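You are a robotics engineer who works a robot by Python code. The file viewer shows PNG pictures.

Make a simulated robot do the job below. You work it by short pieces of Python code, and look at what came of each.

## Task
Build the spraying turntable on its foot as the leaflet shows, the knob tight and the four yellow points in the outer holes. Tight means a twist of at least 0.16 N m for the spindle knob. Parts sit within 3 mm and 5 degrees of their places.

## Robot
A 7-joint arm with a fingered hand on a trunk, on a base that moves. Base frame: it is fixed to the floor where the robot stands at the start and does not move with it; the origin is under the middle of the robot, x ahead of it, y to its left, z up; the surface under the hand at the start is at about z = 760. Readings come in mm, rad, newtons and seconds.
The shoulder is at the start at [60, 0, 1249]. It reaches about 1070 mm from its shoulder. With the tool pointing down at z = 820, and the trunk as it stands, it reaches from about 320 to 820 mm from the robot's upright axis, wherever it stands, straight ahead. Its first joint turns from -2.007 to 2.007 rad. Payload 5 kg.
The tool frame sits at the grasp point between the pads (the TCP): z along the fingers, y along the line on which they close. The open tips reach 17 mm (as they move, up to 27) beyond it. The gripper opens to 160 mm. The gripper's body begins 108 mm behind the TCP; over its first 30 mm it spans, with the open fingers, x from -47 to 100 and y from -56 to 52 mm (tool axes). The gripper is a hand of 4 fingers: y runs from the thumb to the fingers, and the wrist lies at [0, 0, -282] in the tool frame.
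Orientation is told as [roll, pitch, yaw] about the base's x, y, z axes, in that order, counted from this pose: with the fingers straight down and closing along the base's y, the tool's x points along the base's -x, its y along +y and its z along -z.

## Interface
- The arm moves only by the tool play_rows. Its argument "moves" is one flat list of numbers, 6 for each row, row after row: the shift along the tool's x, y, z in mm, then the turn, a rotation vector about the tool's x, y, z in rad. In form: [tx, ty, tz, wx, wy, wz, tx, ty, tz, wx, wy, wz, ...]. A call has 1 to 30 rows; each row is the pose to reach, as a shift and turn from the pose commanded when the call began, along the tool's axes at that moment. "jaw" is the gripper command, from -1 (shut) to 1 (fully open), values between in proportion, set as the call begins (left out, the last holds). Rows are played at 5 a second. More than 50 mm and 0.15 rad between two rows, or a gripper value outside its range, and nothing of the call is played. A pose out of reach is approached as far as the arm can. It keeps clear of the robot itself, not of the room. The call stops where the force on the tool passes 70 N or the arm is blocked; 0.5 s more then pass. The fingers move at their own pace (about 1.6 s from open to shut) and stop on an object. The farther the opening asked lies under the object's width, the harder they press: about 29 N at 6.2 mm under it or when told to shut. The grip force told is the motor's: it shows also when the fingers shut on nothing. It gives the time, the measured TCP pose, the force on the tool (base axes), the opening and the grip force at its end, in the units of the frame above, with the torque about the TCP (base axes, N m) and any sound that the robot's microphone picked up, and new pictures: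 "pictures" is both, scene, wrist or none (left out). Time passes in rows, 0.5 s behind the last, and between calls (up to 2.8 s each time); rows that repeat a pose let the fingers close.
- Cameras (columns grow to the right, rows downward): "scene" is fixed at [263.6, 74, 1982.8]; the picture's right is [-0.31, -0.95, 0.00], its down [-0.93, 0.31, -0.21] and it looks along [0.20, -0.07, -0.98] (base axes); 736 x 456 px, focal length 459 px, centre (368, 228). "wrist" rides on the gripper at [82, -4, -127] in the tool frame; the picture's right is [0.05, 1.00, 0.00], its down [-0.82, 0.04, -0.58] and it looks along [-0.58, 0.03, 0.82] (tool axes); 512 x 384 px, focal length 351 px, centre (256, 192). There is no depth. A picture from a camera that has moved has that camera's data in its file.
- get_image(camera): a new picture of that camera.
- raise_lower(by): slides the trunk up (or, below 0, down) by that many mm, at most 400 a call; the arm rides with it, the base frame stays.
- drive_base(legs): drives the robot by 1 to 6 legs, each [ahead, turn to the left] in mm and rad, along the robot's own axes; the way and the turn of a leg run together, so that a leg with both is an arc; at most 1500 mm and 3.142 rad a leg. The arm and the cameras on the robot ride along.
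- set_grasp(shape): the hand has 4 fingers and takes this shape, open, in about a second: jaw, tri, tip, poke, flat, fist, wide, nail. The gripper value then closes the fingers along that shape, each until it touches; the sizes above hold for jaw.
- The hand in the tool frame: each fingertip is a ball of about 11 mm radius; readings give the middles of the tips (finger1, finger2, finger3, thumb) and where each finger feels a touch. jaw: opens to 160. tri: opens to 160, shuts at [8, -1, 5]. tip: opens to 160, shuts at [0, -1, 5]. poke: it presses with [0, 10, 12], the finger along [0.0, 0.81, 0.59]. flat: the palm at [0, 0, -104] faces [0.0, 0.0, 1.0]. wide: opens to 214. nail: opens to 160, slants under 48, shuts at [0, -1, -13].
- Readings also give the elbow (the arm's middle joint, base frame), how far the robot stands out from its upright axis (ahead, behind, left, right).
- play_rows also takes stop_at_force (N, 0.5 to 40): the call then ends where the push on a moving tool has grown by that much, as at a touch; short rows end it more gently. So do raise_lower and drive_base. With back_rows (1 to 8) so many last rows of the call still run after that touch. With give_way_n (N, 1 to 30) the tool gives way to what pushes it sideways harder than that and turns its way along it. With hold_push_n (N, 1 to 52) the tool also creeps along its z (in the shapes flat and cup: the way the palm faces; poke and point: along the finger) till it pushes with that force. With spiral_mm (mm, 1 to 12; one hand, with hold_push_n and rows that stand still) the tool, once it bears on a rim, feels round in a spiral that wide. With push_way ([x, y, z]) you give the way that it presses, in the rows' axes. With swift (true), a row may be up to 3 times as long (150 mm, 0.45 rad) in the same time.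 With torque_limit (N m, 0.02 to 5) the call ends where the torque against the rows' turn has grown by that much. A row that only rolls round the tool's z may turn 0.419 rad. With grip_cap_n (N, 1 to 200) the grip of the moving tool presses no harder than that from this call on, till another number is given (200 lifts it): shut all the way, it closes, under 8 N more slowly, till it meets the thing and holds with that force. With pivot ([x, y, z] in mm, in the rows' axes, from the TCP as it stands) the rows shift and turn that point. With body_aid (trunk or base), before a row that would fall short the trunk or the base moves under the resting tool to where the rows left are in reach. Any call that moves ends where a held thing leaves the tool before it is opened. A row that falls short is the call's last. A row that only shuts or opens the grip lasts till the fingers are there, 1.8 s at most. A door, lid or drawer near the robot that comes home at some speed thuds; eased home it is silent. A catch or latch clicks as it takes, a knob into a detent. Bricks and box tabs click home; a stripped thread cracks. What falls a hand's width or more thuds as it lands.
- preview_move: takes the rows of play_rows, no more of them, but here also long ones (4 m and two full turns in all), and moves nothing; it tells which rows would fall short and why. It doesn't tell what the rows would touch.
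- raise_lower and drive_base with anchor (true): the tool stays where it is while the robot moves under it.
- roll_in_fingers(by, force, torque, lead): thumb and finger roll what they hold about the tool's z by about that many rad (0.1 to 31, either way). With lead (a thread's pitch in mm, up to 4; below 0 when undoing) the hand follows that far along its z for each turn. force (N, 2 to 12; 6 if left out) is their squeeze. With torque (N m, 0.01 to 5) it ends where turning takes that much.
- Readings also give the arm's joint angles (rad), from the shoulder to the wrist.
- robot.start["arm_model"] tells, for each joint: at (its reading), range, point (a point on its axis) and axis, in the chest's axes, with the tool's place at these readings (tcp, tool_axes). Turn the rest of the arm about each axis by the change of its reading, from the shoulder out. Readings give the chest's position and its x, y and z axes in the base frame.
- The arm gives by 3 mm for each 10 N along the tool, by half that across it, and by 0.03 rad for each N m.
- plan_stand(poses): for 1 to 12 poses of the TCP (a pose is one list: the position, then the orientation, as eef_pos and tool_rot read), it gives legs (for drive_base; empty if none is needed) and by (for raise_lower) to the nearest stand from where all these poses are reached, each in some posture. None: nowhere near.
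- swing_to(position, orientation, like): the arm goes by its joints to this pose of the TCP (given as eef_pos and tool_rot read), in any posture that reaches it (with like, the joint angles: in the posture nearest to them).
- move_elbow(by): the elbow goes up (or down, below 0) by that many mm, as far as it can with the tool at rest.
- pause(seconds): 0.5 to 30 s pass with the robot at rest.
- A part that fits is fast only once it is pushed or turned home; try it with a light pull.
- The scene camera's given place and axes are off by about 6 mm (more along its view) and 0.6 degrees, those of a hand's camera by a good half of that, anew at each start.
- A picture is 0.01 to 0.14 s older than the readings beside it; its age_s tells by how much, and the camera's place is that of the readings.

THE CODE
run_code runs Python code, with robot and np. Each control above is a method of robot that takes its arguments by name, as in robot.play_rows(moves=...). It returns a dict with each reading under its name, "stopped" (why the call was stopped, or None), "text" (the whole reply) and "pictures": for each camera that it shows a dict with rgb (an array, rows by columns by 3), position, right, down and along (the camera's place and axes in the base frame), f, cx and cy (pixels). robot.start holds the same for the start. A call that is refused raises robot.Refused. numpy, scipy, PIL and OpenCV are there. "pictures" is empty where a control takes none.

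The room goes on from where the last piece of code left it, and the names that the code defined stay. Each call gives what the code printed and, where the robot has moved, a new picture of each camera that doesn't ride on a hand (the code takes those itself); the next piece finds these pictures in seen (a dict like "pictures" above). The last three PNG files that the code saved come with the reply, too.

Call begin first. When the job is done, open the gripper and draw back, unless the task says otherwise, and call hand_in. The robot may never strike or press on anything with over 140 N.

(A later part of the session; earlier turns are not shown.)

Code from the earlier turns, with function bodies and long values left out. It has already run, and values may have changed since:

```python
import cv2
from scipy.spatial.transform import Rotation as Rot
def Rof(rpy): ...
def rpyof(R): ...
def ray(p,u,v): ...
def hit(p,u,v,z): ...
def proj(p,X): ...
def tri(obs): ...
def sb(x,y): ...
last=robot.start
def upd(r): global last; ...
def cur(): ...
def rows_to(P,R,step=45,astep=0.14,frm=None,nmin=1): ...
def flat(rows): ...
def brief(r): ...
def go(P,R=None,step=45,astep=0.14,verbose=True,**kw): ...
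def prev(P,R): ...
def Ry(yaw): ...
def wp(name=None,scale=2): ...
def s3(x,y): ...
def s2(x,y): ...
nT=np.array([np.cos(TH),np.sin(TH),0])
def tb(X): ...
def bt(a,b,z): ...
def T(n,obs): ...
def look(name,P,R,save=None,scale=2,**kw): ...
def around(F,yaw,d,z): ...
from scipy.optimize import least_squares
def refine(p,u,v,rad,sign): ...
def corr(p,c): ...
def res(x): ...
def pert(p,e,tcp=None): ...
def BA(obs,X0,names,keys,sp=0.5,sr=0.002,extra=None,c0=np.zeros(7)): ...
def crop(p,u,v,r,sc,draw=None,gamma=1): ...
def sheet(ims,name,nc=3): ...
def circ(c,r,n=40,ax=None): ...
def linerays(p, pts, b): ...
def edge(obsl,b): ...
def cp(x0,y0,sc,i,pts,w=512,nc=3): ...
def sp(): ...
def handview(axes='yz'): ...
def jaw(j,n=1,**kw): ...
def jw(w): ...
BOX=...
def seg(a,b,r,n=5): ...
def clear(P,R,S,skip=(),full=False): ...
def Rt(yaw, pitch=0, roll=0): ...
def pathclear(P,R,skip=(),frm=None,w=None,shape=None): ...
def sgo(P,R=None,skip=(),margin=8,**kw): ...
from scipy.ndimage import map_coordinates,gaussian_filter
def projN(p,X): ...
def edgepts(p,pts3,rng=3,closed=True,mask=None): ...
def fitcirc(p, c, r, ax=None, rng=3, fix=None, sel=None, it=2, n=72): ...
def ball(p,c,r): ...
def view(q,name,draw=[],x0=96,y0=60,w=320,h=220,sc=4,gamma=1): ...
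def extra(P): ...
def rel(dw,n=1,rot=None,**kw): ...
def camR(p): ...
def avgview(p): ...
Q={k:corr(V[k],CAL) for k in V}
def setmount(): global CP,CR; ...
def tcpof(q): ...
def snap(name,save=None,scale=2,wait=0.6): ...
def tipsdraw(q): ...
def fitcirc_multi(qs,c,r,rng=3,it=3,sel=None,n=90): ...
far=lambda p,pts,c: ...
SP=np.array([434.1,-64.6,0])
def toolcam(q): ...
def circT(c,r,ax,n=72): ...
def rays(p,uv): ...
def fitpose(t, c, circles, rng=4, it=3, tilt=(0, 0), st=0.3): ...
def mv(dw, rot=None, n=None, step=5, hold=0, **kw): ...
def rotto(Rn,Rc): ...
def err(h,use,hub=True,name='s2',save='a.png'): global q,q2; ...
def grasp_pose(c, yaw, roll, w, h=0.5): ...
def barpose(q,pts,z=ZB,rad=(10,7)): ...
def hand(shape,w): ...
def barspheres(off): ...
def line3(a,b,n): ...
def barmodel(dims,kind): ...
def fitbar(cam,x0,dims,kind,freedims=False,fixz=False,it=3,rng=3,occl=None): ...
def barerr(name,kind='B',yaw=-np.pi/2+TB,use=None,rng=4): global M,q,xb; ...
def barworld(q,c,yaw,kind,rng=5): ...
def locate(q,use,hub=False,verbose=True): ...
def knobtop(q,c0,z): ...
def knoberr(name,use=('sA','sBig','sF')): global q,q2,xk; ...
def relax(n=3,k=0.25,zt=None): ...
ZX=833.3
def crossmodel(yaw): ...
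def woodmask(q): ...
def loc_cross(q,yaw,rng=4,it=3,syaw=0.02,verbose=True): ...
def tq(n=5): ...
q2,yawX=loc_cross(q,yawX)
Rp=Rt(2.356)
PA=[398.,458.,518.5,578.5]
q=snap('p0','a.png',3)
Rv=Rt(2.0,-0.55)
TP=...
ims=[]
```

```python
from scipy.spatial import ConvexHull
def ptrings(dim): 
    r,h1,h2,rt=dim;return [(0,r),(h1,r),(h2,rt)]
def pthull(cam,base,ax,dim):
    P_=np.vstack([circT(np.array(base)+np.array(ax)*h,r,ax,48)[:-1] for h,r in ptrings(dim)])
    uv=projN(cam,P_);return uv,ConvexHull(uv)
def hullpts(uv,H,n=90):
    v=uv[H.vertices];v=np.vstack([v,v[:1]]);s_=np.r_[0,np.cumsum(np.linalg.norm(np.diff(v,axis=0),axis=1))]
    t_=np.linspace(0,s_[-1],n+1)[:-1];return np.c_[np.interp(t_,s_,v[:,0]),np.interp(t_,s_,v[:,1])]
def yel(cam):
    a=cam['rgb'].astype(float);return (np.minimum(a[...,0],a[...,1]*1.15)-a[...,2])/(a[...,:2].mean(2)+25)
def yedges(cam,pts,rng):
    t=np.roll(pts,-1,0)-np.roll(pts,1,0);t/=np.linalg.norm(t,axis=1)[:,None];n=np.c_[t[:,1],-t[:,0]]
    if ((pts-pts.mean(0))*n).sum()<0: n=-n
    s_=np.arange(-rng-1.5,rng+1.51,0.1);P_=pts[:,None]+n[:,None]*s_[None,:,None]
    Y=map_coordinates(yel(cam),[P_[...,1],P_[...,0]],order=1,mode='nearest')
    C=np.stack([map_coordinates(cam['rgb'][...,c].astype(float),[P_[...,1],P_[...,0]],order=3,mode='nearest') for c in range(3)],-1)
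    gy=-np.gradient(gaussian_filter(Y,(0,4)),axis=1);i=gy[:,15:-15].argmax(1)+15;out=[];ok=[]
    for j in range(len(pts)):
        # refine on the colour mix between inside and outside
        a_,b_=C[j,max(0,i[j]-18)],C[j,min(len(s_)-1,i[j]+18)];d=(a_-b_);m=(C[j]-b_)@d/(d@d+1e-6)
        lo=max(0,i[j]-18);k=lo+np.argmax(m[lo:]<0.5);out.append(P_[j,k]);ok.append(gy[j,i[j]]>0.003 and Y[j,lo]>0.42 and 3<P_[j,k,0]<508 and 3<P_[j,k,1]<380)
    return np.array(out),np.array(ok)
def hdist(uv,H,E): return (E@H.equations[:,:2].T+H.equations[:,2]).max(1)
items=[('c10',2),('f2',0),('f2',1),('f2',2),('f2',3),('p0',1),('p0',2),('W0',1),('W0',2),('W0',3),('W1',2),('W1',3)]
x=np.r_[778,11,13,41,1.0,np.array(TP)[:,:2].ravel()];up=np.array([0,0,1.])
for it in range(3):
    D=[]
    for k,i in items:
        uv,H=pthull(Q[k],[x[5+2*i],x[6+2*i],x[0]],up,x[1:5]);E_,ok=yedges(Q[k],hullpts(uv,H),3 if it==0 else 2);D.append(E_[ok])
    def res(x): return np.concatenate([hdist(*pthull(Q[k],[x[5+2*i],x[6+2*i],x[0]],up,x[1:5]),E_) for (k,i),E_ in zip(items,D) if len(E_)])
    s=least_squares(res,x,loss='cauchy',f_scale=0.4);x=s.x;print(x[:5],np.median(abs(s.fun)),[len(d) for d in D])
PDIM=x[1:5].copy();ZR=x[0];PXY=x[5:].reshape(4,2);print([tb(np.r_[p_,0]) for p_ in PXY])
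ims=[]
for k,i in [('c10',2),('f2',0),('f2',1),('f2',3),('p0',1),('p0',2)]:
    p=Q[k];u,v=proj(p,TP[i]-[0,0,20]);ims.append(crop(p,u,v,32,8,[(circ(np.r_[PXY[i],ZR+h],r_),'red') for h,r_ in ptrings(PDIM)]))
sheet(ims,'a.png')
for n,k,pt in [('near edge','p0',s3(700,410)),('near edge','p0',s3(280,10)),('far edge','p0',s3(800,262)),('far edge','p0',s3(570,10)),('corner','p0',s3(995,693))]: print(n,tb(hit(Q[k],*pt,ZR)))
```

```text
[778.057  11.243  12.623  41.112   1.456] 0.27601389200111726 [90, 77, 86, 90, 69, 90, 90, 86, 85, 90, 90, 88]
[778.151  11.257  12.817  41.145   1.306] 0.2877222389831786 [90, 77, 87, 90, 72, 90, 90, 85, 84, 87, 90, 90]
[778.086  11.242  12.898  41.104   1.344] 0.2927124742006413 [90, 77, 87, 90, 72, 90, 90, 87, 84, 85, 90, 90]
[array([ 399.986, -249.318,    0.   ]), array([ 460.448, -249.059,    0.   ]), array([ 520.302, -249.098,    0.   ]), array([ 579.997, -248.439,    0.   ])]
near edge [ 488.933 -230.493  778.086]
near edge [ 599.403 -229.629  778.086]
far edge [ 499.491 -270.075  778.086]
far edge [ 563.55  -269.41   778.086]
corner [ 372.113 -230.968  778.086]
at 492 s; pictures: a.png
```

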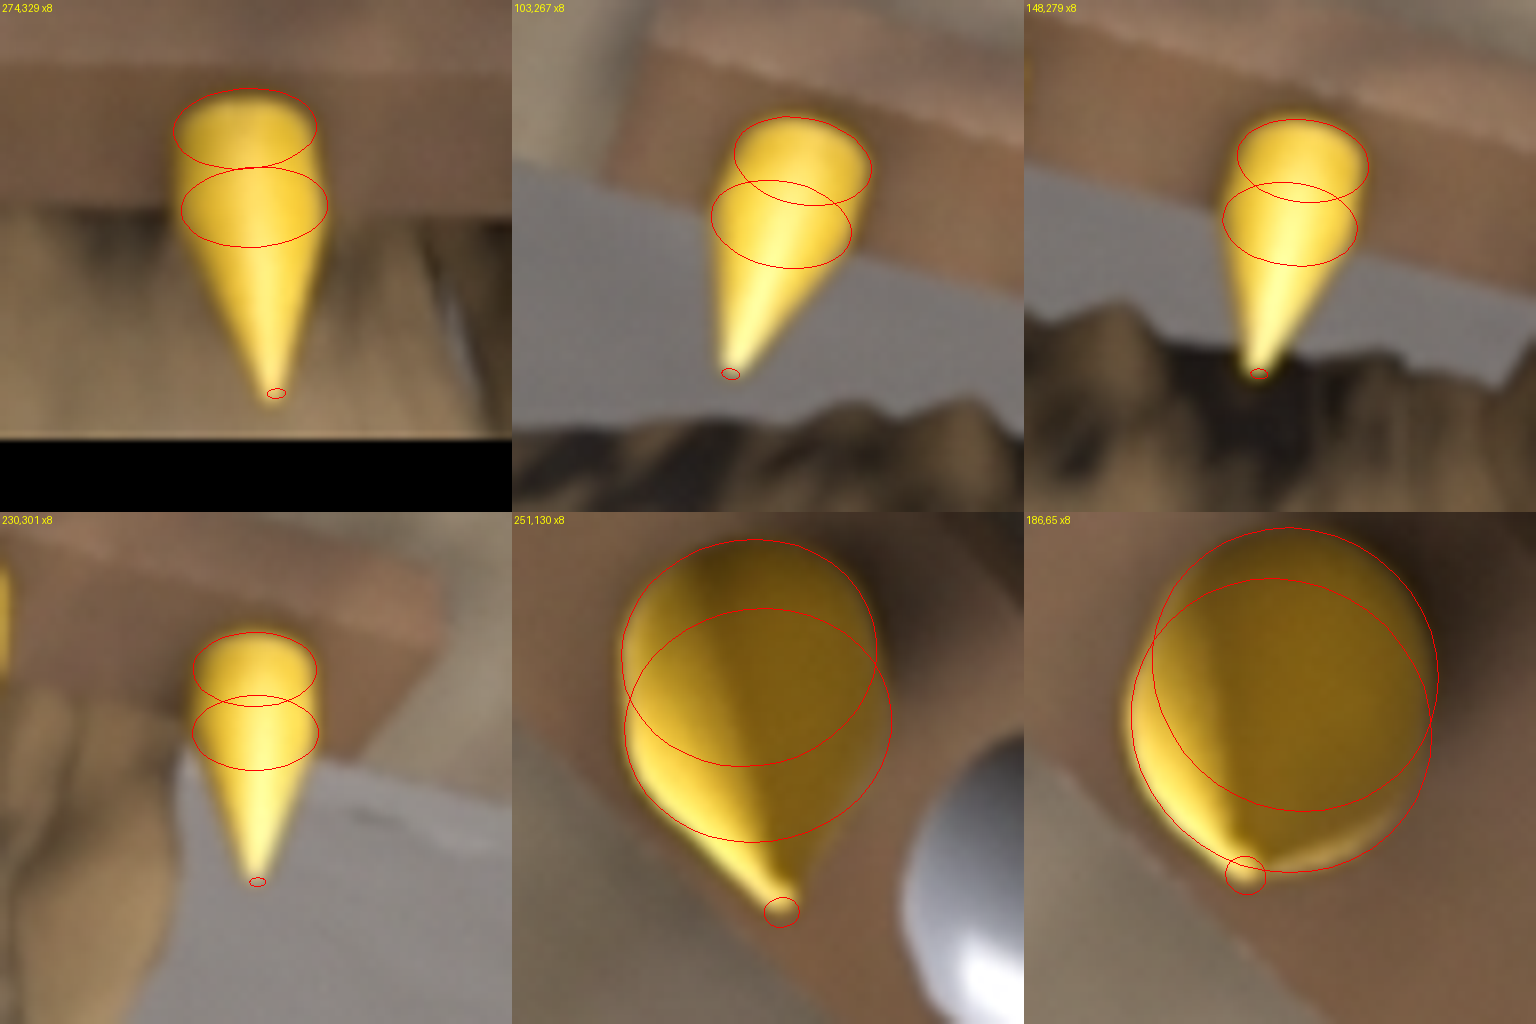

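```python
PDIM=np.array([11.2,13.0,41.1,1.3])
for i in range(4):
    a,b,_=tb(np.r_[PXY[i],0]);BOX['pt%d'%i]=(a-11,a+11,b-11,b+11,700,820)
BOX['rack']=(368,612,-271,-229,700,778)
def fitpoint(cam,base,tilt=(0,0),free='xy',down=False,rng=4,sel=None,it=3,pri=None):
    # cam in world (axis up) or in the tool frame (down=True: axis toward -z)
    x=np.r_[base,tilt].astype(float);sg=-1 if down else 1
    idx={'xy':[0,1],'xyz':[0,1,2],'all':[0,1,2,3,4],'xyt':[0,1,3,4]}[free]
    axf=lambda x:np.array([x[3],x[4],sg])/np.linalg.norm([x[3],x[4],1])
    for _ in range(it):
        uv,H=pthull(cam,x[:3],axf(x),PDIM);pts=hullpts(uv,H,120);E_,ok=yedges(cam,pts,rng)
        if sel: ok&=sel(pts)
        E_=E_[ok]
        def res(y):
            xx=x.copy();xx[idx]=y;r_=hdist(*pthull(cam,xx[:3],axf(xx),PDIM),E_)
            return np.r_[r_,pri(xx)] if pri else r_
        s=least_squares(res,x[idx],loss='cauchy',f_scale=0.4,x_scale=np.array([1,1,1,.03,.03])[idx]);x[idx]=s.x;rng=max(2,rng-1)
    return x,axf(x),np.median(abs(s.fun)),E_
def ptdraw(x,ax): return [(circT(x[:3]+ax*h,r_,ax),'red') for h,r_ in ptrings(PDIM)]
def approach(i,yaw=np.pi):
    global q
    R_=Rt(yaw);c=np.r_[PXY[i],0]
    if abs(last['grip_width']-32)>2.5: jaw(jw(32),n=2,grip_cap_n=200)
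    sgo(c+[0,0,850]+R_[:,1]*1.3,R_,step=25,astep=0.12)
    sgo(c+[0,0,812]+R_[:,1]*1.3,R_,step=10,skip=('pt%d'%i,),margin=4)
    q=snap('pa%d'%i);x,ax,e,E_=fitpoint(q,np.r_[PXY[i],ZR],rng=6,it=4);P,R=tcpof(q);dt=R.T@(x[:3]-P);print('point in tool',dt,e,len(E_),last['fingertips'])
    view(q,'a.png',ptdraw(x,ax)+tipsdraw(q),x0=156,y0=90,w=200,h=150,sc=6)
    return dt
sgo(bt(440,-250,880),Rt(2.8),step=25,astep=0.12)
dt=approach(0);print(last['text'])
```

```text
t 493.4 pos [386.5, -327.7, 881.2] rot [0.001, 0.007, 2.625] F [-0.6, -0.3, -0.3] T [0.02, 0.0, 0.03] w 49.6 ff 0.1 stop None
jaw -0.6 w 33.3 ff 0.0 [[29.8, 124.2, -15.1], [0.1, 26.5, 6.1], [-29.3, 125.0, -14.8], [0.5, -28.3, 3.3]] None
t 495.9 pos [348.9, -320.1, 850.4] rot [0.001, -0.006, 2.958] F [0.0, 0.0, -0.7] T [0.0, 0.01, -0.02] w 32.9 ff 0.1 stop None
t 497.0 pos [344.2, -319.5, 811.1] rot [-0.007, 0.003, 2.957] F [-0.8, -0.2, -0.5] T [-0.02, 0.0, -0.02] w 32.9 ff 0.0 stop None
point in tool [ 2.912 -1.442 34.206] 0.39743559935010353 119 [[29.5, 125.8, -14.4], [0.1, 26.5, 6.1], [-29.3, 125.0, -14.8], [0.5, -27.9, 4.2]]
time_s: 497.6
eef_pos: [344.3, -319.3, 811.2]
tool_rot: [-0.007, 0.003, 2.957]
contact_force: [0.1, 0.4, 0.1]
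mean force: [0.28, 0.07, 0.06]
torque: [0.03, 0.03, -0.01]
grip_width: 32.9
finger_force: 0.0
shape: tip
fingertips: [[29.5, 125.8, -14.4], [0.1, 26.5, 6.1], [-29.3, 125.0, -14.8], [0.5, -27.9, 4.2]]
joint angles: [0.799, 1.112, -0.337, 1.484, 0.337, 0.745, 0.066]
elbow: [302.6, -59.2, 1389.2]
trunk travel left (down, up): [-861.0, 129.0]
robot x, y, heading: [29.2, 240.1, -0.1]
stands out: [479.0, 302.0, 345.0, 664.0]
chest position: [26.9, 238.6, 1252.6]
chest axes: [[0.9947, -0.103, -0.0001], [0.103, 0.9947, 0.0002], [0.0, -0.0002, 1.0]]
at 498 s; pictures: scene, a.png
```

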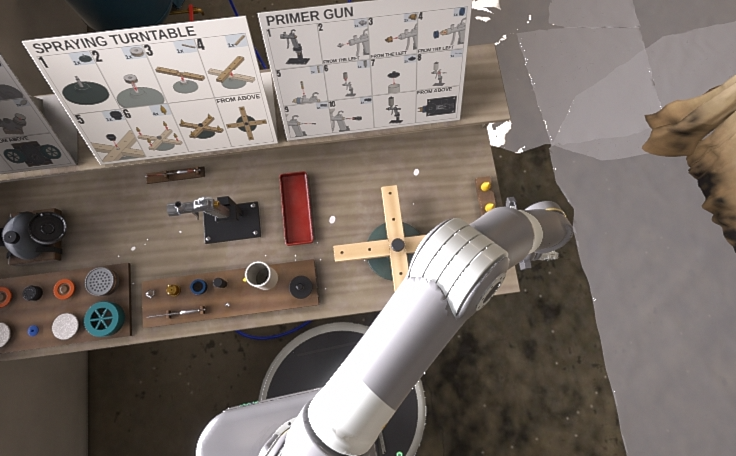

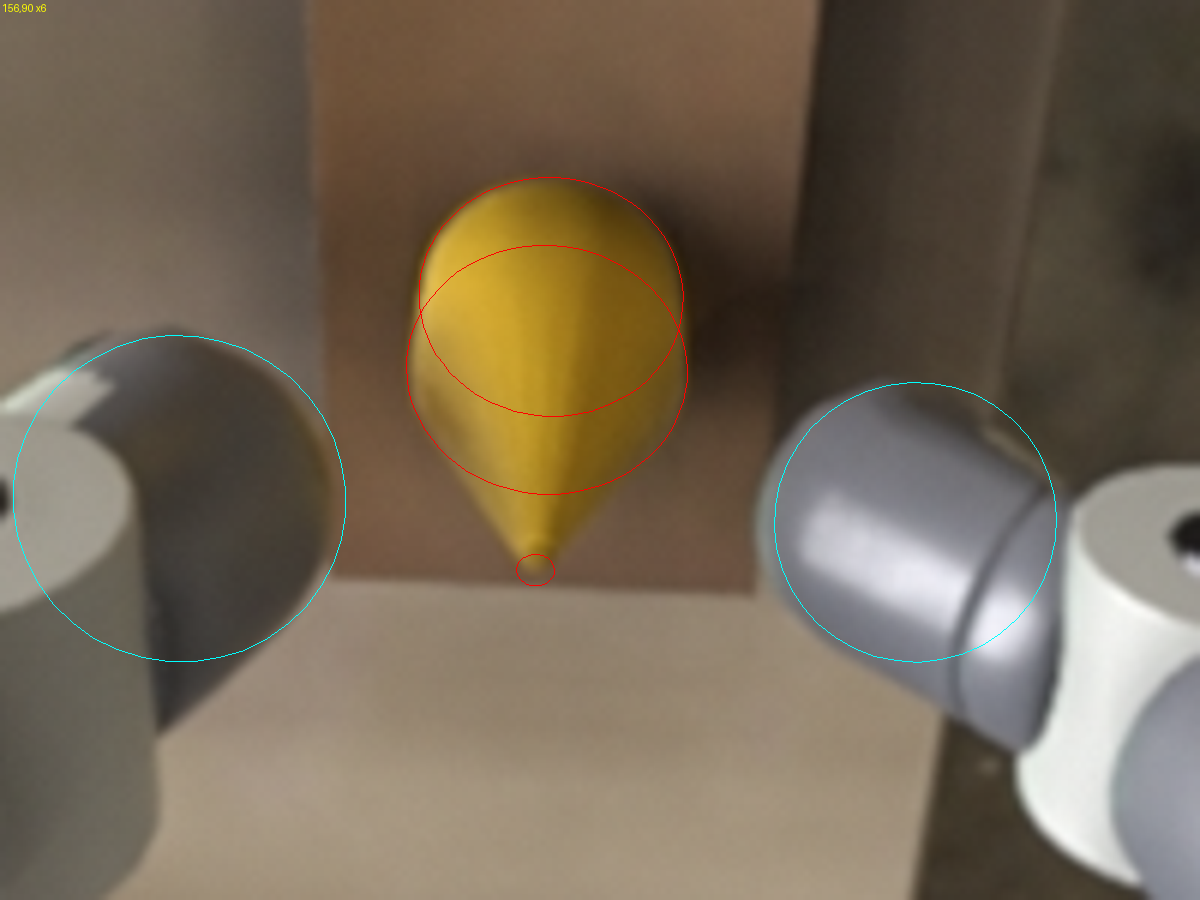

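```python
def lower(i,dt):
    global q
    R=cur()[1]
    mv(R@[dt[0],dt[1]+1.2,dt[2]-22],step=4)
    r=mv([0,0,-9],step=0.8,stop_at_force=2)
    q=snap('pb%d'%i);P,R=tcpof(q)
    x,ax,e,E_=fitpoint(q,P+R@[0,-1.2,15.5]*[1,1,1]+[0,0,0],rng=4,free='xy') if False else fitpoint(q,np.r_[(P+R@[0,-1.2,0])[:2],ZR],rng=4)
    dt=R.T@(x[:3]-P);print('point in tool',dt,e,len(E_),P[2])
    view(q,'a.png',ptdraw(x,ax)+tipsdraw(q),x0=156,y0=110,w=200,h=150,sc=6)
    return dt
dt=lower(0,dt)
```

```text
t 498.8 pos [347.7, -320.2, 800.6] rot [-0.007, 0.003, 2.957] F [0.2, -0.4, -0.4] T [-0.04, 0.0, 0.02] w 32.9 ff 0.0 stop None
t 501.7 pos [346.2, -319.0, 790.6] rot [-0.006, 0.003, 2.955] F [-0.1, 0.3, -0.2] T [-0.02, 0.01, 0.02] w 33.1 ff 0.1 stop None
    touch: [-, [0.2, 18.9, 13.1], -, -]
point in tool [-0.086 -1.257 13.26 ] 0.49274697946731827 112 791.3385337597065
at 502 s; pictures: scene, a.png
```

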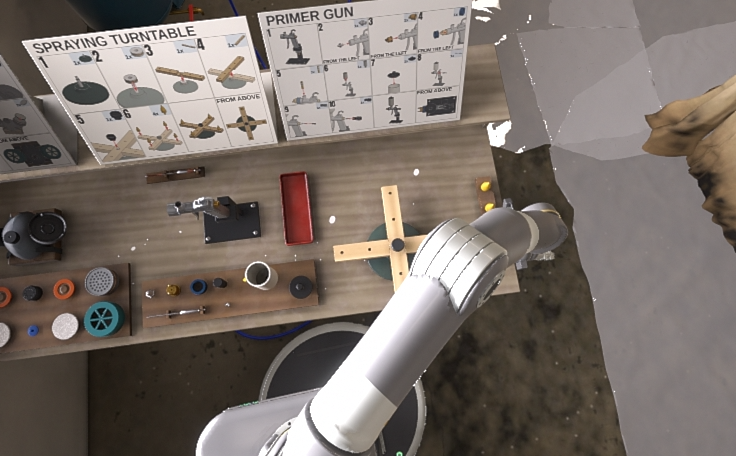

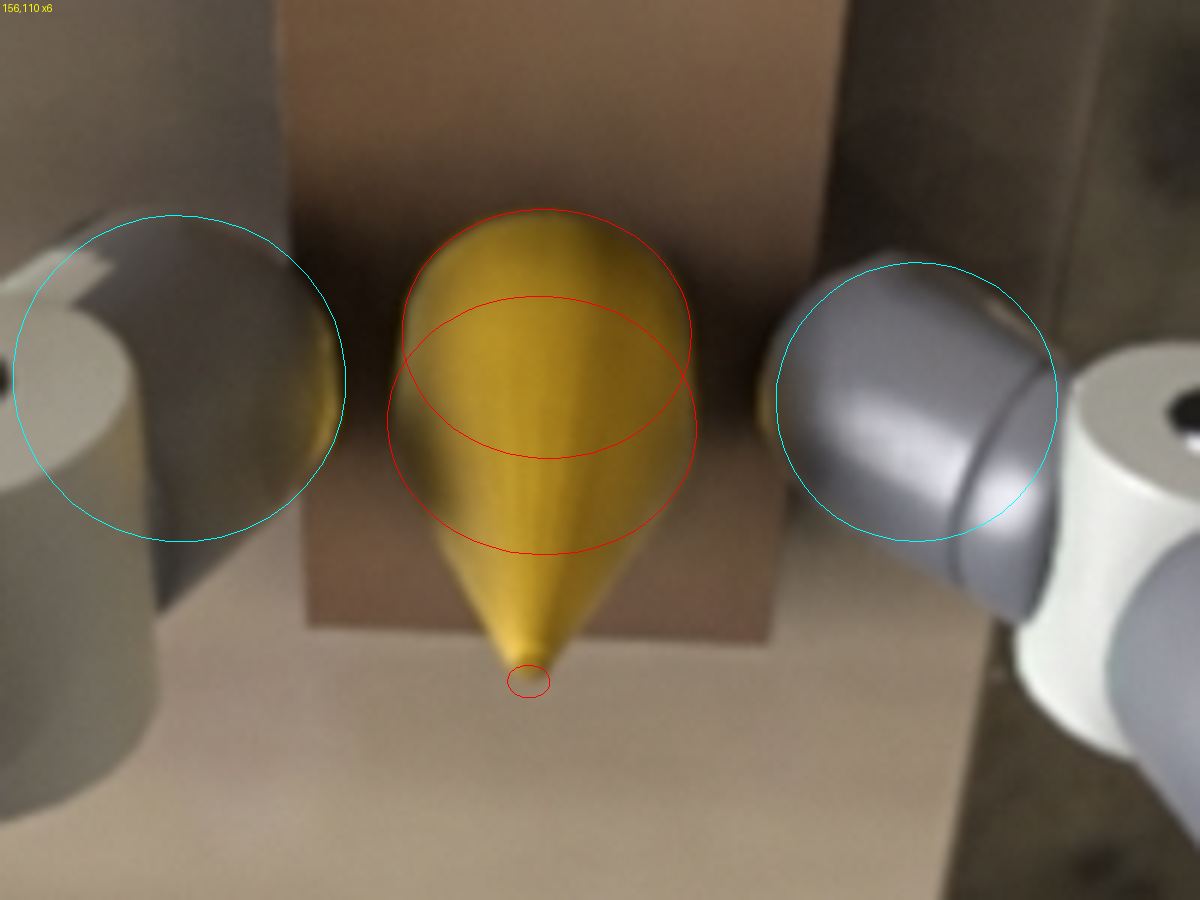

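```python
items=[('pa0',0),('pb0',0),('p0',1),('p0',2),('c10',2),('f2',1),('f2',2)]
xs=np.r_[11.1,13,40,1.2,np.array([PXY[i] for k,i in items]).ravel()]
for it in range(3):
    D=[]
    for j,(k,i) in enumerate(items):
        uv,H=pthull(Q[k],[xs[4+2*j],xs[5+2*j],ZR],up,xs[:4]);E_,ok=yedges(Q[k],hullpts(uv,H,150),4 if it==0 else 2);D.append(E_[ok])
    def res(x): return np.concatenate([hdist(*pthull(Q[k],[x[4+2*j],x[5+2*j],ZR],up,x[:4]),E_) for j,((k,i),E_) in enumerate(zip(items,D))])
    s=least_squares(res,xs,loss='cauchy',f_scale=0.4);xs=s.x;print(xs[:4],np.median(abs(s.fun)))
PDIM=xs[:4].copy()
def nofing(pts): return ~((pts[:,1]>150)&(pts[:,1]<198))
def grab(i,dt):
    global q,xp,axp
    R=cur()[1]
    mv(R@[dt[0],dt[1]+1.2,dt[2]-16.1],n=2,hold=1)
    r=jaw(jw(15),n=6,grip_cap_n=11);print(r.get('touch'),r['contact_force'])
    q=snap('pc%d'%i);t=toolcam(q);print('mean F',last['mean force'])
    xp,axp,e,E_=fitpoint(t,[0,-1.2,16.1],free='xyz',down=True,sel=nofing);print('before lift',xp,e,len(E_))
    im0=view(t,None,ptdraw(xp,axp),x0=176,y0=110,w=140,h=140,sc=6)
    r=mv([0,0,20],step=1.5,stop_at_force=12)
    q=snap('pd%d'%i);t=toolcam(q);print('mean F',last['mean force'])
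    xp,axp,e,E_=fitpoint(t,xp[:3],free='all',down=True,sel=nofing);print('after lift',xp,e,len(E_))
    sheet([im0,view(t,None,ptdraw(xp,axp),x0=176,y0=110,w=140,h=140,sc=6)],'b.png')
grab(0,dt)
```

```text
[11.134 12.982 40.146  1.014] 0.22274909795692466
[11.137 13.004 39.596  1.219] 0.20866241993873302
[11.137 12.974 39.611  1.224] 0.2042792613708002
t 503.2 pos [347.0, -319.2, 795.0] rot [-0.007, 0.002, 2.958] F [0.3, -0.6, -0.6] T [0.0, -0.02, -0.01] w 33.2 ff 0.0 stop None
jaw -0.812 w 20.1 ff 11.1 [[30.1, 97.8, 4.3], [-0.2, 21.3, 6.1], [-30.3, 98.5, 3.7], [0.1, -19.2, 3.1]] None
[None, [-2.3, 16.6, 14.4], None, [1.2, -9.1, 4.4]] [0.3, -1.8, 1.3]
mean F [-0.25, -2.01, 1.29]
before lift [ 8.725 -0.377 -1.376  0.     0.   ] 0.23896135518009487 35
t 509.3 pos [347.0, -320.0, 813.9] rot [-0.007, 0.002, 2.956] F [-0.2, 0.0, -0.6] T [-0.02, 0.02, -0.01] w 19.5 ff 10.6 stop None
    touch: [-, [1.9, 12.0, 5.1], -, [0.3, -10.3, 3.8]]
mean F [-0.18, 0.05, 0.14]
after lift [ 0.216 -0.785 15.992  0.01   0.062] 0.13414784188505102 58
at 510 s; pictures: scene, b.png
```

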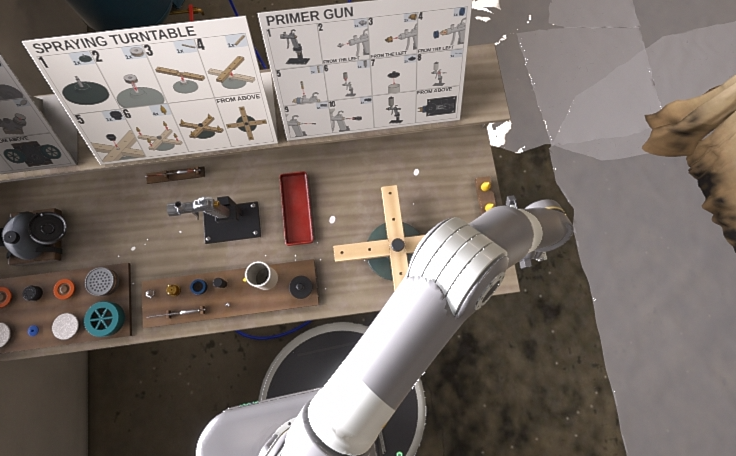

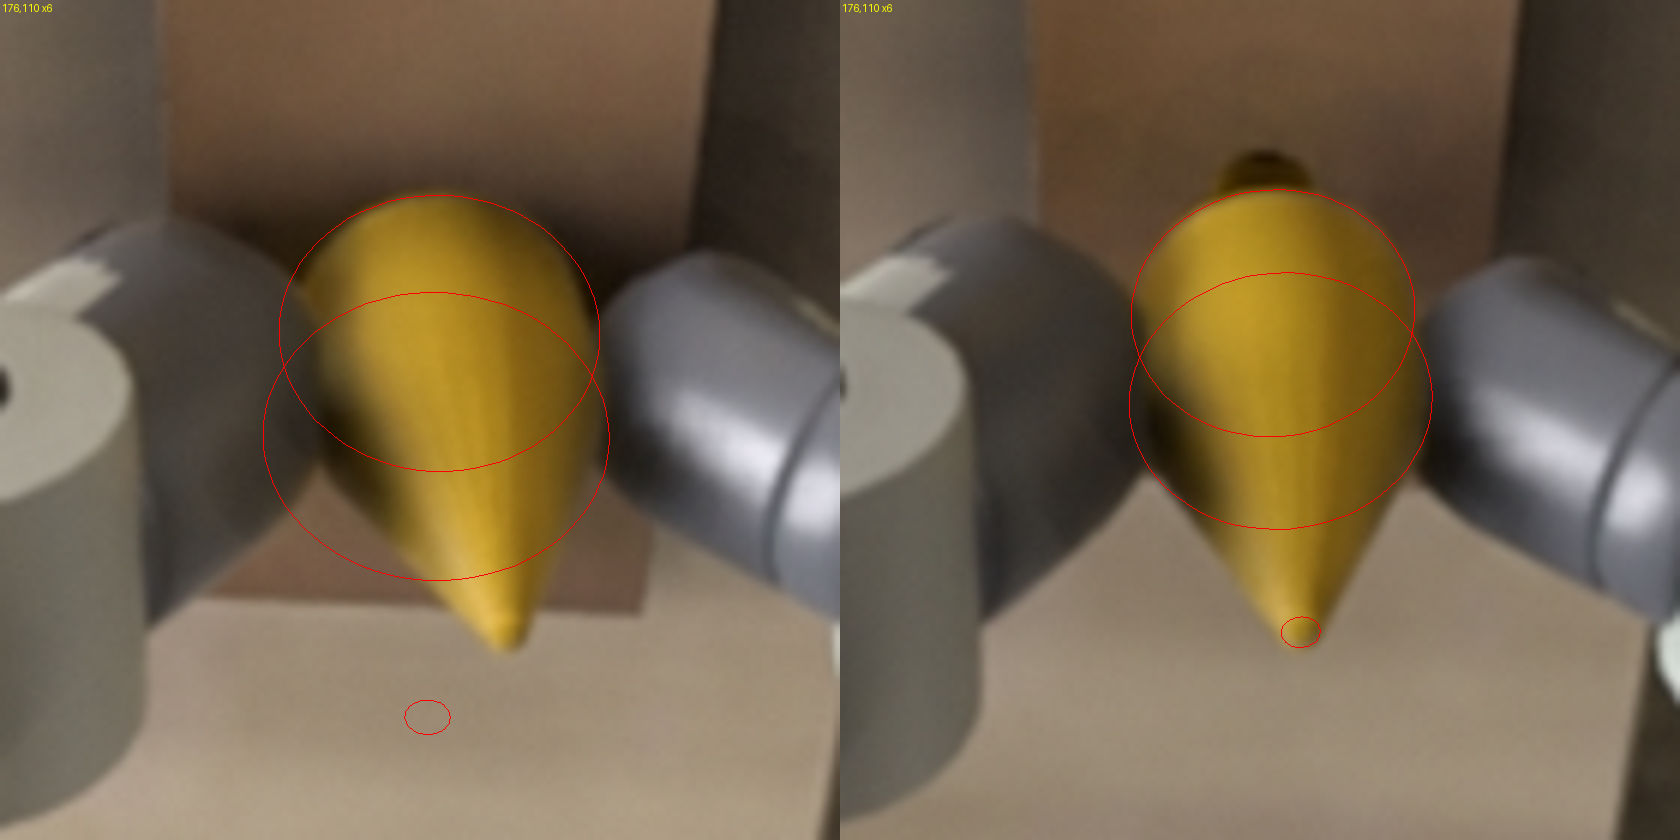

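```python
def holepos(k,yaw=None):
    yaw=yawX if yaw is None else yaw
    return SP+[0,0,ZX]+Rt(yaw+k*np.pi/2)[:,0]*140     # k=0 near, 1 right(-b), 2 far, 3 left(+b)
print([tb(holepos(k)) for k in range(4)])
def upright(Rn,ax):
    a=Rn@ax;w=np.cross(a,[0,0,1.]);return Rot.from_rotvec(w/np.linalg.norm(w)*np.arcsin(np.linalg.norm(w))).as_matrix()@Rn
def carry(i,k,yaw):
    global q
    BOX.pop('pt%d'%i,None)
    P,R=cur()
    P1=P.copy();P1[2]=850
    if tb(P)[0]>540: P1=P1-nT*30
    go(P1,R,step=12)
    Rn=upright(Rt(yaw),axp);Pn=holepos(k)+[0,0,42]-Rn@xp[:3]
    sgo(np.r_[P1[:2],930],R,step=25)
    sgo(np.r_[Pn[:2],930],Rn,step=30,astep=0.12)
    sgo(Pn,Rn,step=12)
carry(0,0,np.pi+yawX)
q=snap('q0','a.png',3);print(last['text'])
```

```text
[array([298.58 ,  17.412, 833.3  ]), array([ 437.517, -123.642,  833.3  ]), array([578.572,  15.295, 833.3  ]), array([439.634, 156.35 , 833.3  ])]
t 511.2 pos [346.5, -319.4, 848.7] rot [-0.007, 0.002, 2.956] F [0.0, 0.4, -0.9] T [0.0, 0.05, 0.01] w 19.5 ff 11.2 stop None
t 512.5 pos [347.2, -319.6, 931.3] rot [-0.005, 0.006, 2.956] F [0.0, 0.2, 0.4] T [-0.03, 0.01, 0.01] w 19.5 ff 11.2 stop None
t 515.0 pos [296.1, -37.4, 931.0] rot [0.06, 0.009, 2.949] F [1.0, 0.9, -0.1] T [0.01, -0.02, -0.02] w 18.8 ff 5.0 stop None
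t 516.3 pos [295.9, -37.7, 891.6] rot [0.06, 0.007, 2.95] F [0.1, 0.7, -0.9] T [-0.02, -0.04, -0.01] w 18.8 ff 5.1 stop None
time_s: 516.9
eef_pos: [295.7, -37.9, 891.6]
tool_rot: [0.058, 0.01, 2.949]
contact_force: [0.0, -0.5, -0.1]
mean force: [0.01, -0.16, -0.13]
torque: [0.0, 0.0, 0.01]
grip_width: 19.4
finger_force: 5.0
shape: tip
fingertips: [[29.8, 100.7, 1.4], [-0.1, 19.2, 6.3], [-29.3, 100.5, 2.1], [0.3, -20.8, 4.4]]
touch: [-, [1.4, 11.9, 4.7], -, [0.8, -9.8, 4.4]]
joint angles: [0.588, 0.576, -0.188, 2.45, 0.616, 0.117, 0.244]
elbow: [270.2, 71.2, 1556.6]
trunk travel left (down, up): [-861.0, 129.0]
robot x, y, heading: [29.2, 240.1, -0.1]
stands out: [404.0, 302.0, 345.0, 362.0]
chest position: [26.9, 238.7, 1252.6]
chest axes: [[0.9947, -0.103, -0.0001], [0.103, 0.9947, 0.0001], [0.0001, -0.0001, 1.0]]
at 517 s; pictures: scene, a.png
```

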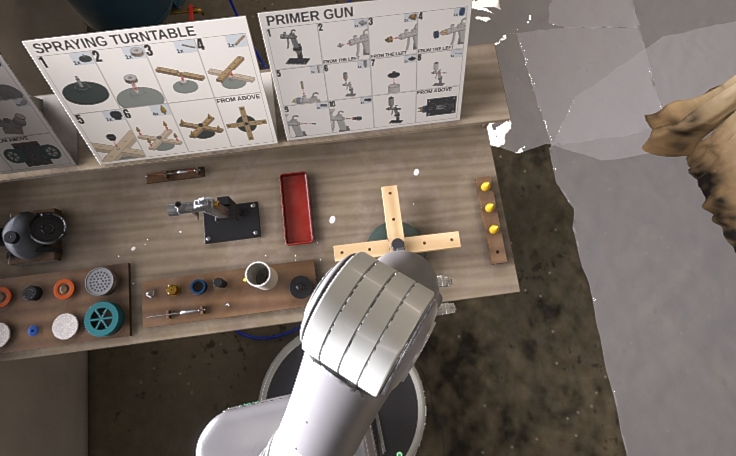

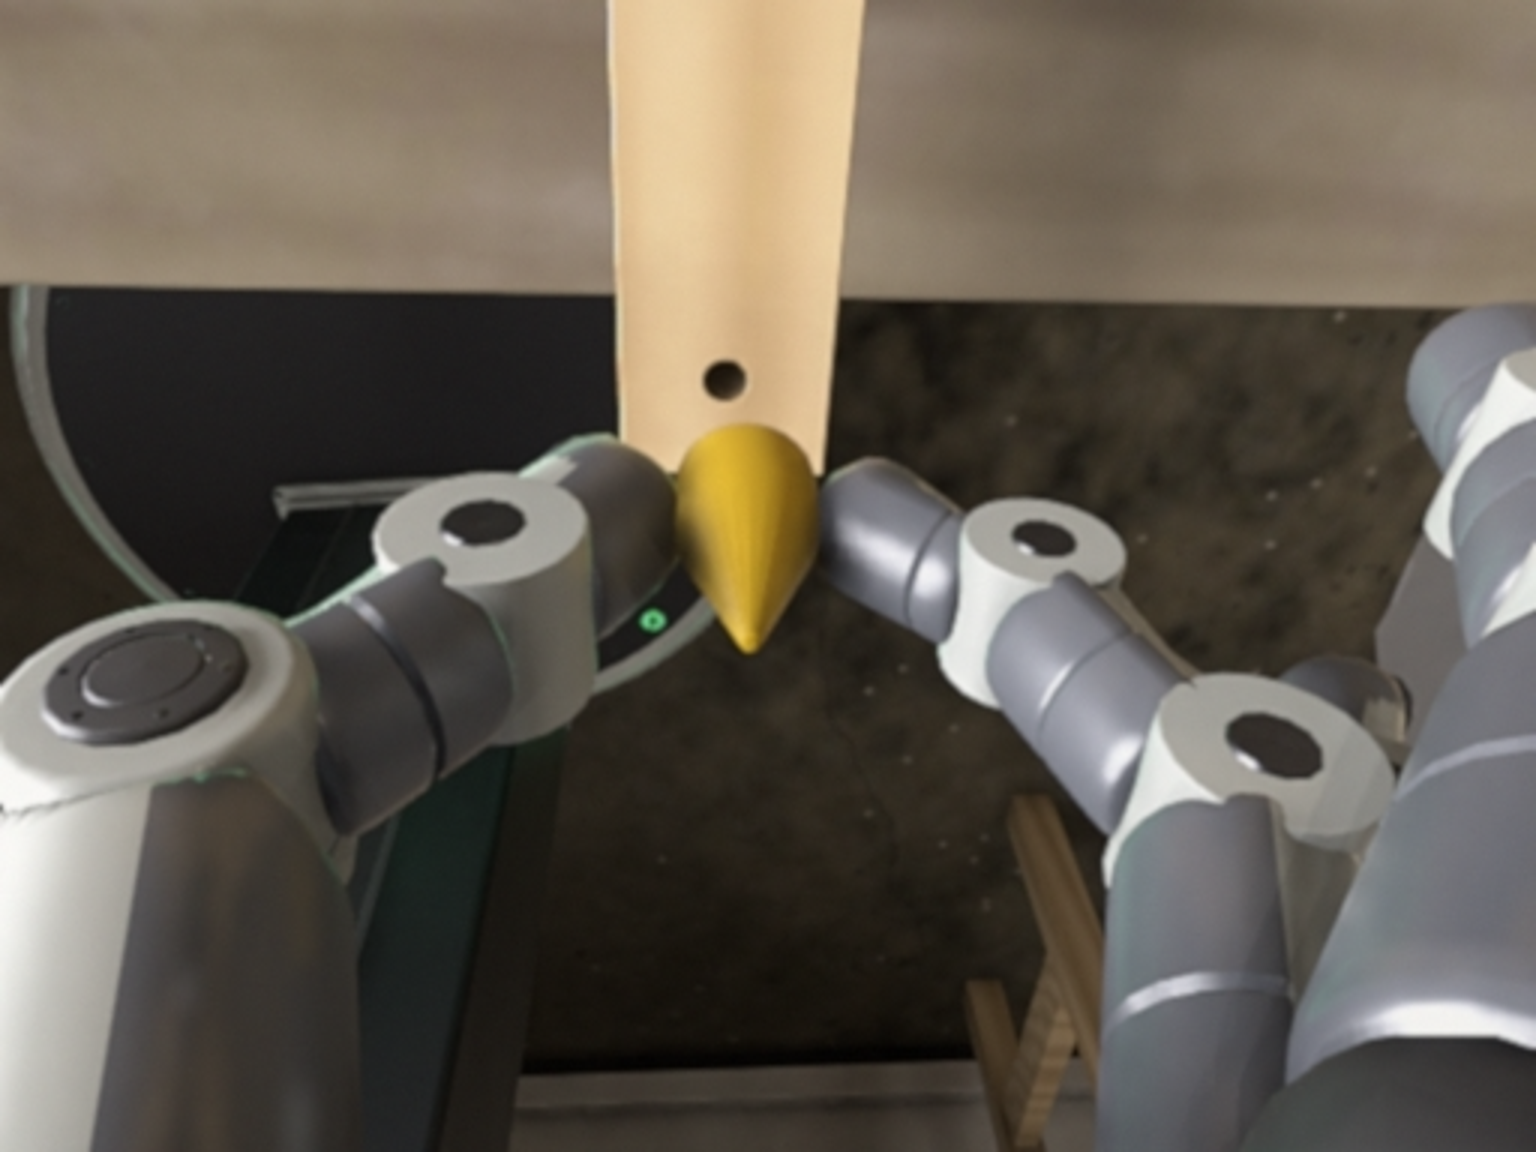

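```python
PEG=13
def armfit(q,k,rng=4,it=3):
    # local fit of one arm: returns the outer hole's centre in the world as seen by q
    R_=Rt(yawX+k*np.pi/2);h0=holepos(k);x=np.zeros(4);wm=woodmask(q);ym=cv2.dilate((yel(q)>0.62).astype(np.uint8),np.ones((7,7)))>0
    base=[line3((-112,20,0),(17,20,0),60),line3((-112,-20,0),(17,-20,0),60),circT((-70,0,0),4.1,(0,0,1),24),circT((0,0,0),4.1,(0,0,1),32),line3((20,-17,0),(20,17,0),16)]
    def tr(x):
        Rm=Rot.from_rotvec([0,0,x[3]]).as_matrix()@R_;return [m@Rm.T+h0+x[:3] for m in base]
    for _ in range(it):
        D=[]
        for m in tr(x):
            u0=projN(q,m);t_=np.gradient(u0,axis=0);t_/=np.linalg.norm(t_,axis=1)[:,None];n_=np.c_[-t_[:,1],t_[:,0]]
            uv,g,ok=edgepts(q,m,rng);ok&=(u0[:,0]>4)&(u0[:,0]<507)&(u0[:,1]>4)&(u0[:,1]<379)&(g>5)
            ui=np.clip(u0.round().astype(int),0,[511,383]);ok&=wm[ui[:,1],ui[:,0]]&~ym[ui[:,1],ui[:,0]]
            ok&=~((u0[:,1]>138)&(u0[:,1]<235)&((u0[:,0]<227)|(u0[:,0]>268))&(u0[:,1]>np.where(u0[:,0]<227,140,148)))
            D.append((uv,n_,ok))
        nn=sum(d[2].sum() for d in D)
        def res(x): return np.r_[np.concatenate([((projN(q,m)-uv)*n_).sum(1)[ok] for m,(uv,n_,ok) in zip(tr(x),D)])/0.6,x[:2]/4,x[2]/0.7,x[3]/0.03]
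        def rho(z):
            r=np.array([np.log1p(z*3)/3,1/(1+3*z),-3/(1+3*z)**2]);r[:,nn:]=np.array([z[nn:],np.ones(4),np.zeros(4)]);return r
        s=least_squares(res,x,loss=rho,x_scale=[1,1,1,.01]);x=s.x;rng=max(2,rng-1)
    print('  arm',x,[int(d[2].sum()) for d in D],round(np.median(abs(s.fun[:nn]))*0.6,2))
    return h0+x[:3],tr(x)
def pegerr(k,name,rng=5,show='a.png'):
    global q,xp,axp
    q=snap(name,wait=0.5);t=toolcam(q)
    z0=ZP
    xp,axp,e,E_=fitpoint(t,xp[:3],tilt=xp[3:],free='all',down=True,sel=nofing,pri=lambda x:[(x[2]-z0)/0.7])
    P,R=tcpof(q);h,M=armfit(q,k,rng)
    tip=P+R@(xp[:3]-axp*PEG);a=R@axp
    print('  inhand',xp,round(e,2),'axis',a[:2],'peg tip - hole',tip-h,'tool',R.T@(tip-h),'F',last['mean force'])
    if show: view(q,show,[(m,'blue') for m in M]+[(m@R.T+P,c_) for m,c_ in ptdraw(xp,axp)]+[(circ(tip,4),'white')],x0=166,y0=60,w=160,h=170,sc=6)
    w=np.cross(a,[0,0,1.])
    return tip-h,w,[float(v) for v in xp[:3]-axp*PEG]
ZP=16.1
e,w,pv=pegerr(0,'q1')
mv([-e[0],-e[1],6-e[2]],rot=w,step=6,pivot=pv)
e,w,pv=pegerr(0,'q2',show='b.png');print(last['joint angles'])
```

```text
arm [-0.061  0.8    0.471  0.001] [32, 35, 0, 33, 0] 0.2
  inhand [ 0.371 -0.593 16.125  0.003  0.027] 0.12 axis [-0.001  0.032] peg tip - hole [ 0.33  -2.827 28.896] tool [  1.139   4.398 -28.678] F [0.35, 0.01, 0.04]
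t 518.5 pos [298.1, -38.0, 867.3] rot [0.037, 0.006, 2.948] F [-0.8, -0.4, -0.4] T [0.0, 0.03, 0.0] w 19.8 ff 5.1 stop None
    touch: [-, [1.3, 12.0, 5.2], -, [1.3, -10.4, 4.1]]
  arm [ 1.534 -0.315 -0.293  0.001] [28, 31, 0, 0, 2] 0.2
  inhand [ 0.3   -0.866 16.083  0.004  0.037] 0.18 axis [-0.003 -0.001] peg tip - hole [ 0.026 -0.405  5.264] tool [ 0.14   0.582 -5.245] F [0.13, 0.07, -0.09]
[0.686, 0.646, -0.099, 2.423, 0.634, 0.068, 0.23]
at 519 s; pictures: scene, a.png, b.png
```

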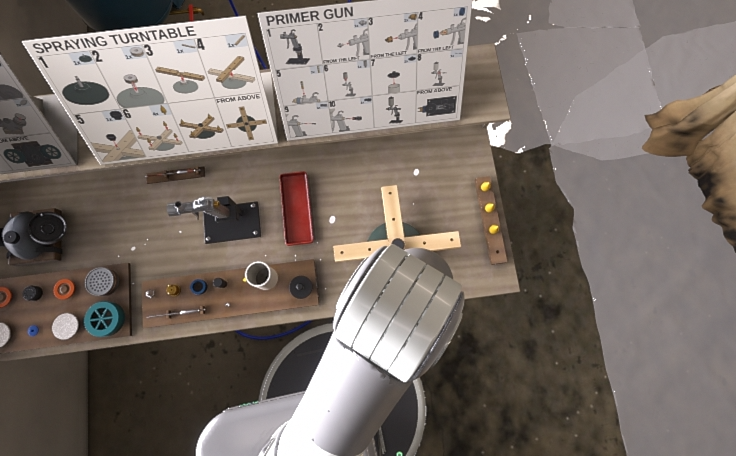

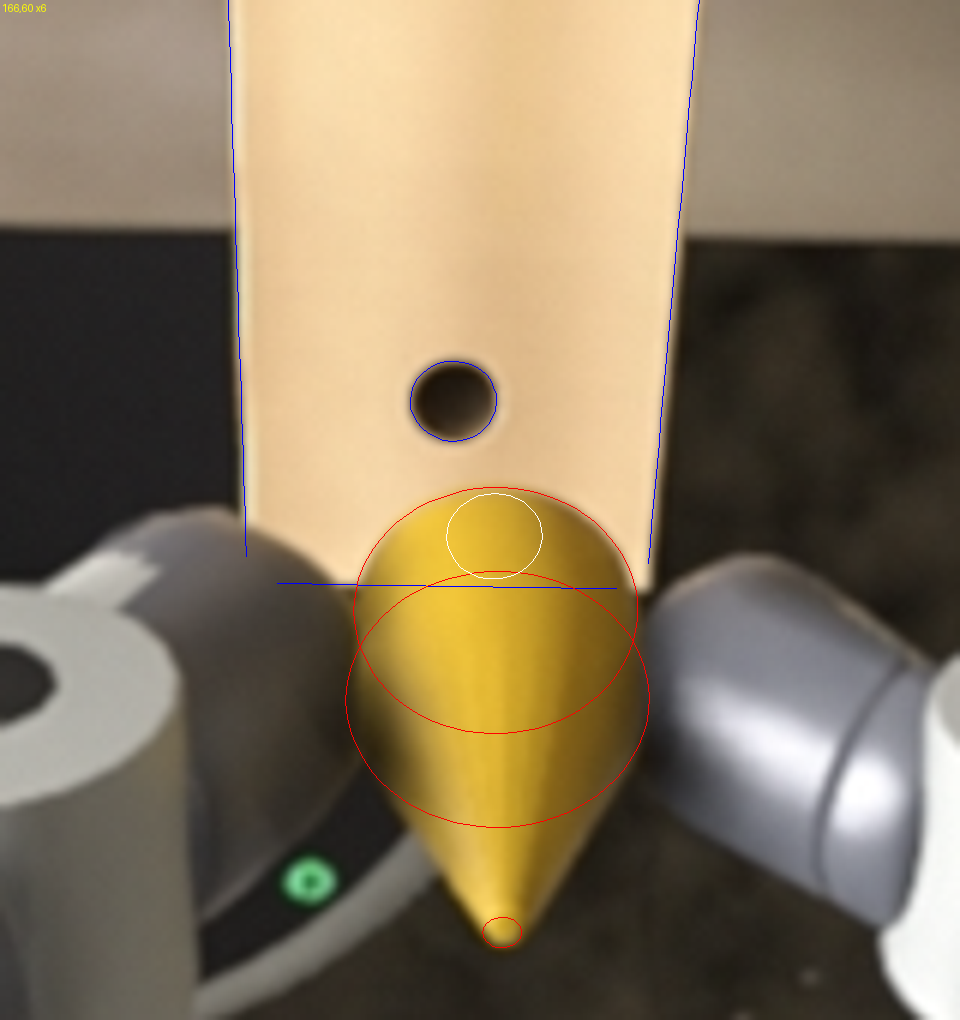

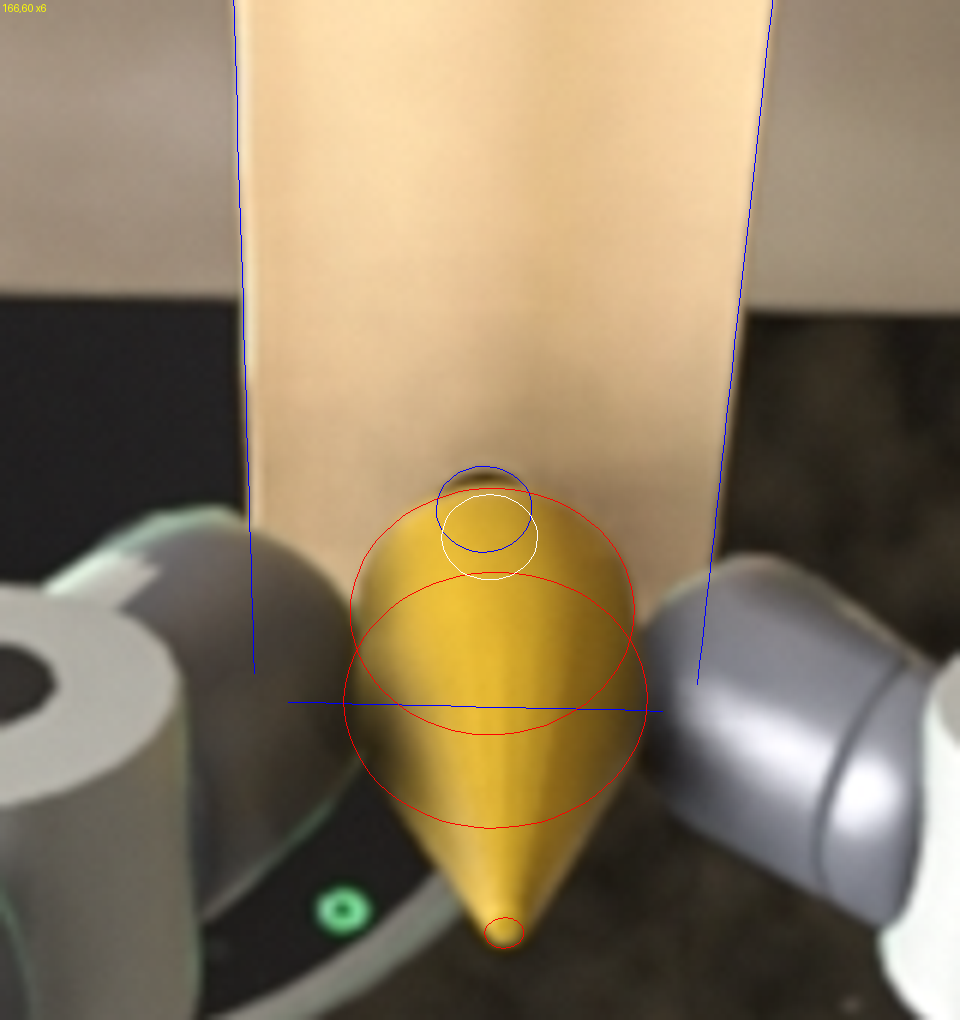

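```python
R=cur()[1]
mv(R@[-0.7,-0.55,0]+[0,0,-2],n=1,hold=1)
r=mv([0,0,-18],step=0.7,stop_at_force=2.2)
e,w,pv=pegerr(0,'q3',show='b.png');print(last['joint angles'])
```

```text
t 519.4 pos [296.5, -34.9, 865.1] rot [0.038, 0.007, 2.948] F [0.3, 0.3, 0.8] T [-0.02, -0.01, 0.0] w 19.8 ff 4.9 stop None
    touch: [-, [0.9, 12.6, 5.2], -, [0.6, -9.8, 4.0]]
t 524.9 pos [296.4, -34.8, 847.1] rot [0.037, 0.005, 2.948] F [-1.5, -0.4, 1.0] T [-0.03, -0.02, 0.01] w 19.9 ff 5.0 stop None
    touch: [-, [2.3, 11.7, 7.8], -, [1.3, -9.9, 4.0]]
  arm [-0.02   1.397 -2.074 -0.007] [25, 27, 6, 0, 3] 0.2
  inhand [ 0.326 -0.685 16.046  0.012  0.033] 0.19 axis [0.007 0.001] peg tip - hole [  0.262  -0.032 -12.436] tool [ 0.192 -0.466 12.429] F [-0.08, -0.36, 0.49]
[0.747, 0.707, -0.035, 2.409, 0.651, -0.003, 0.239]
at 525 s; pictures: scene, b.png
```

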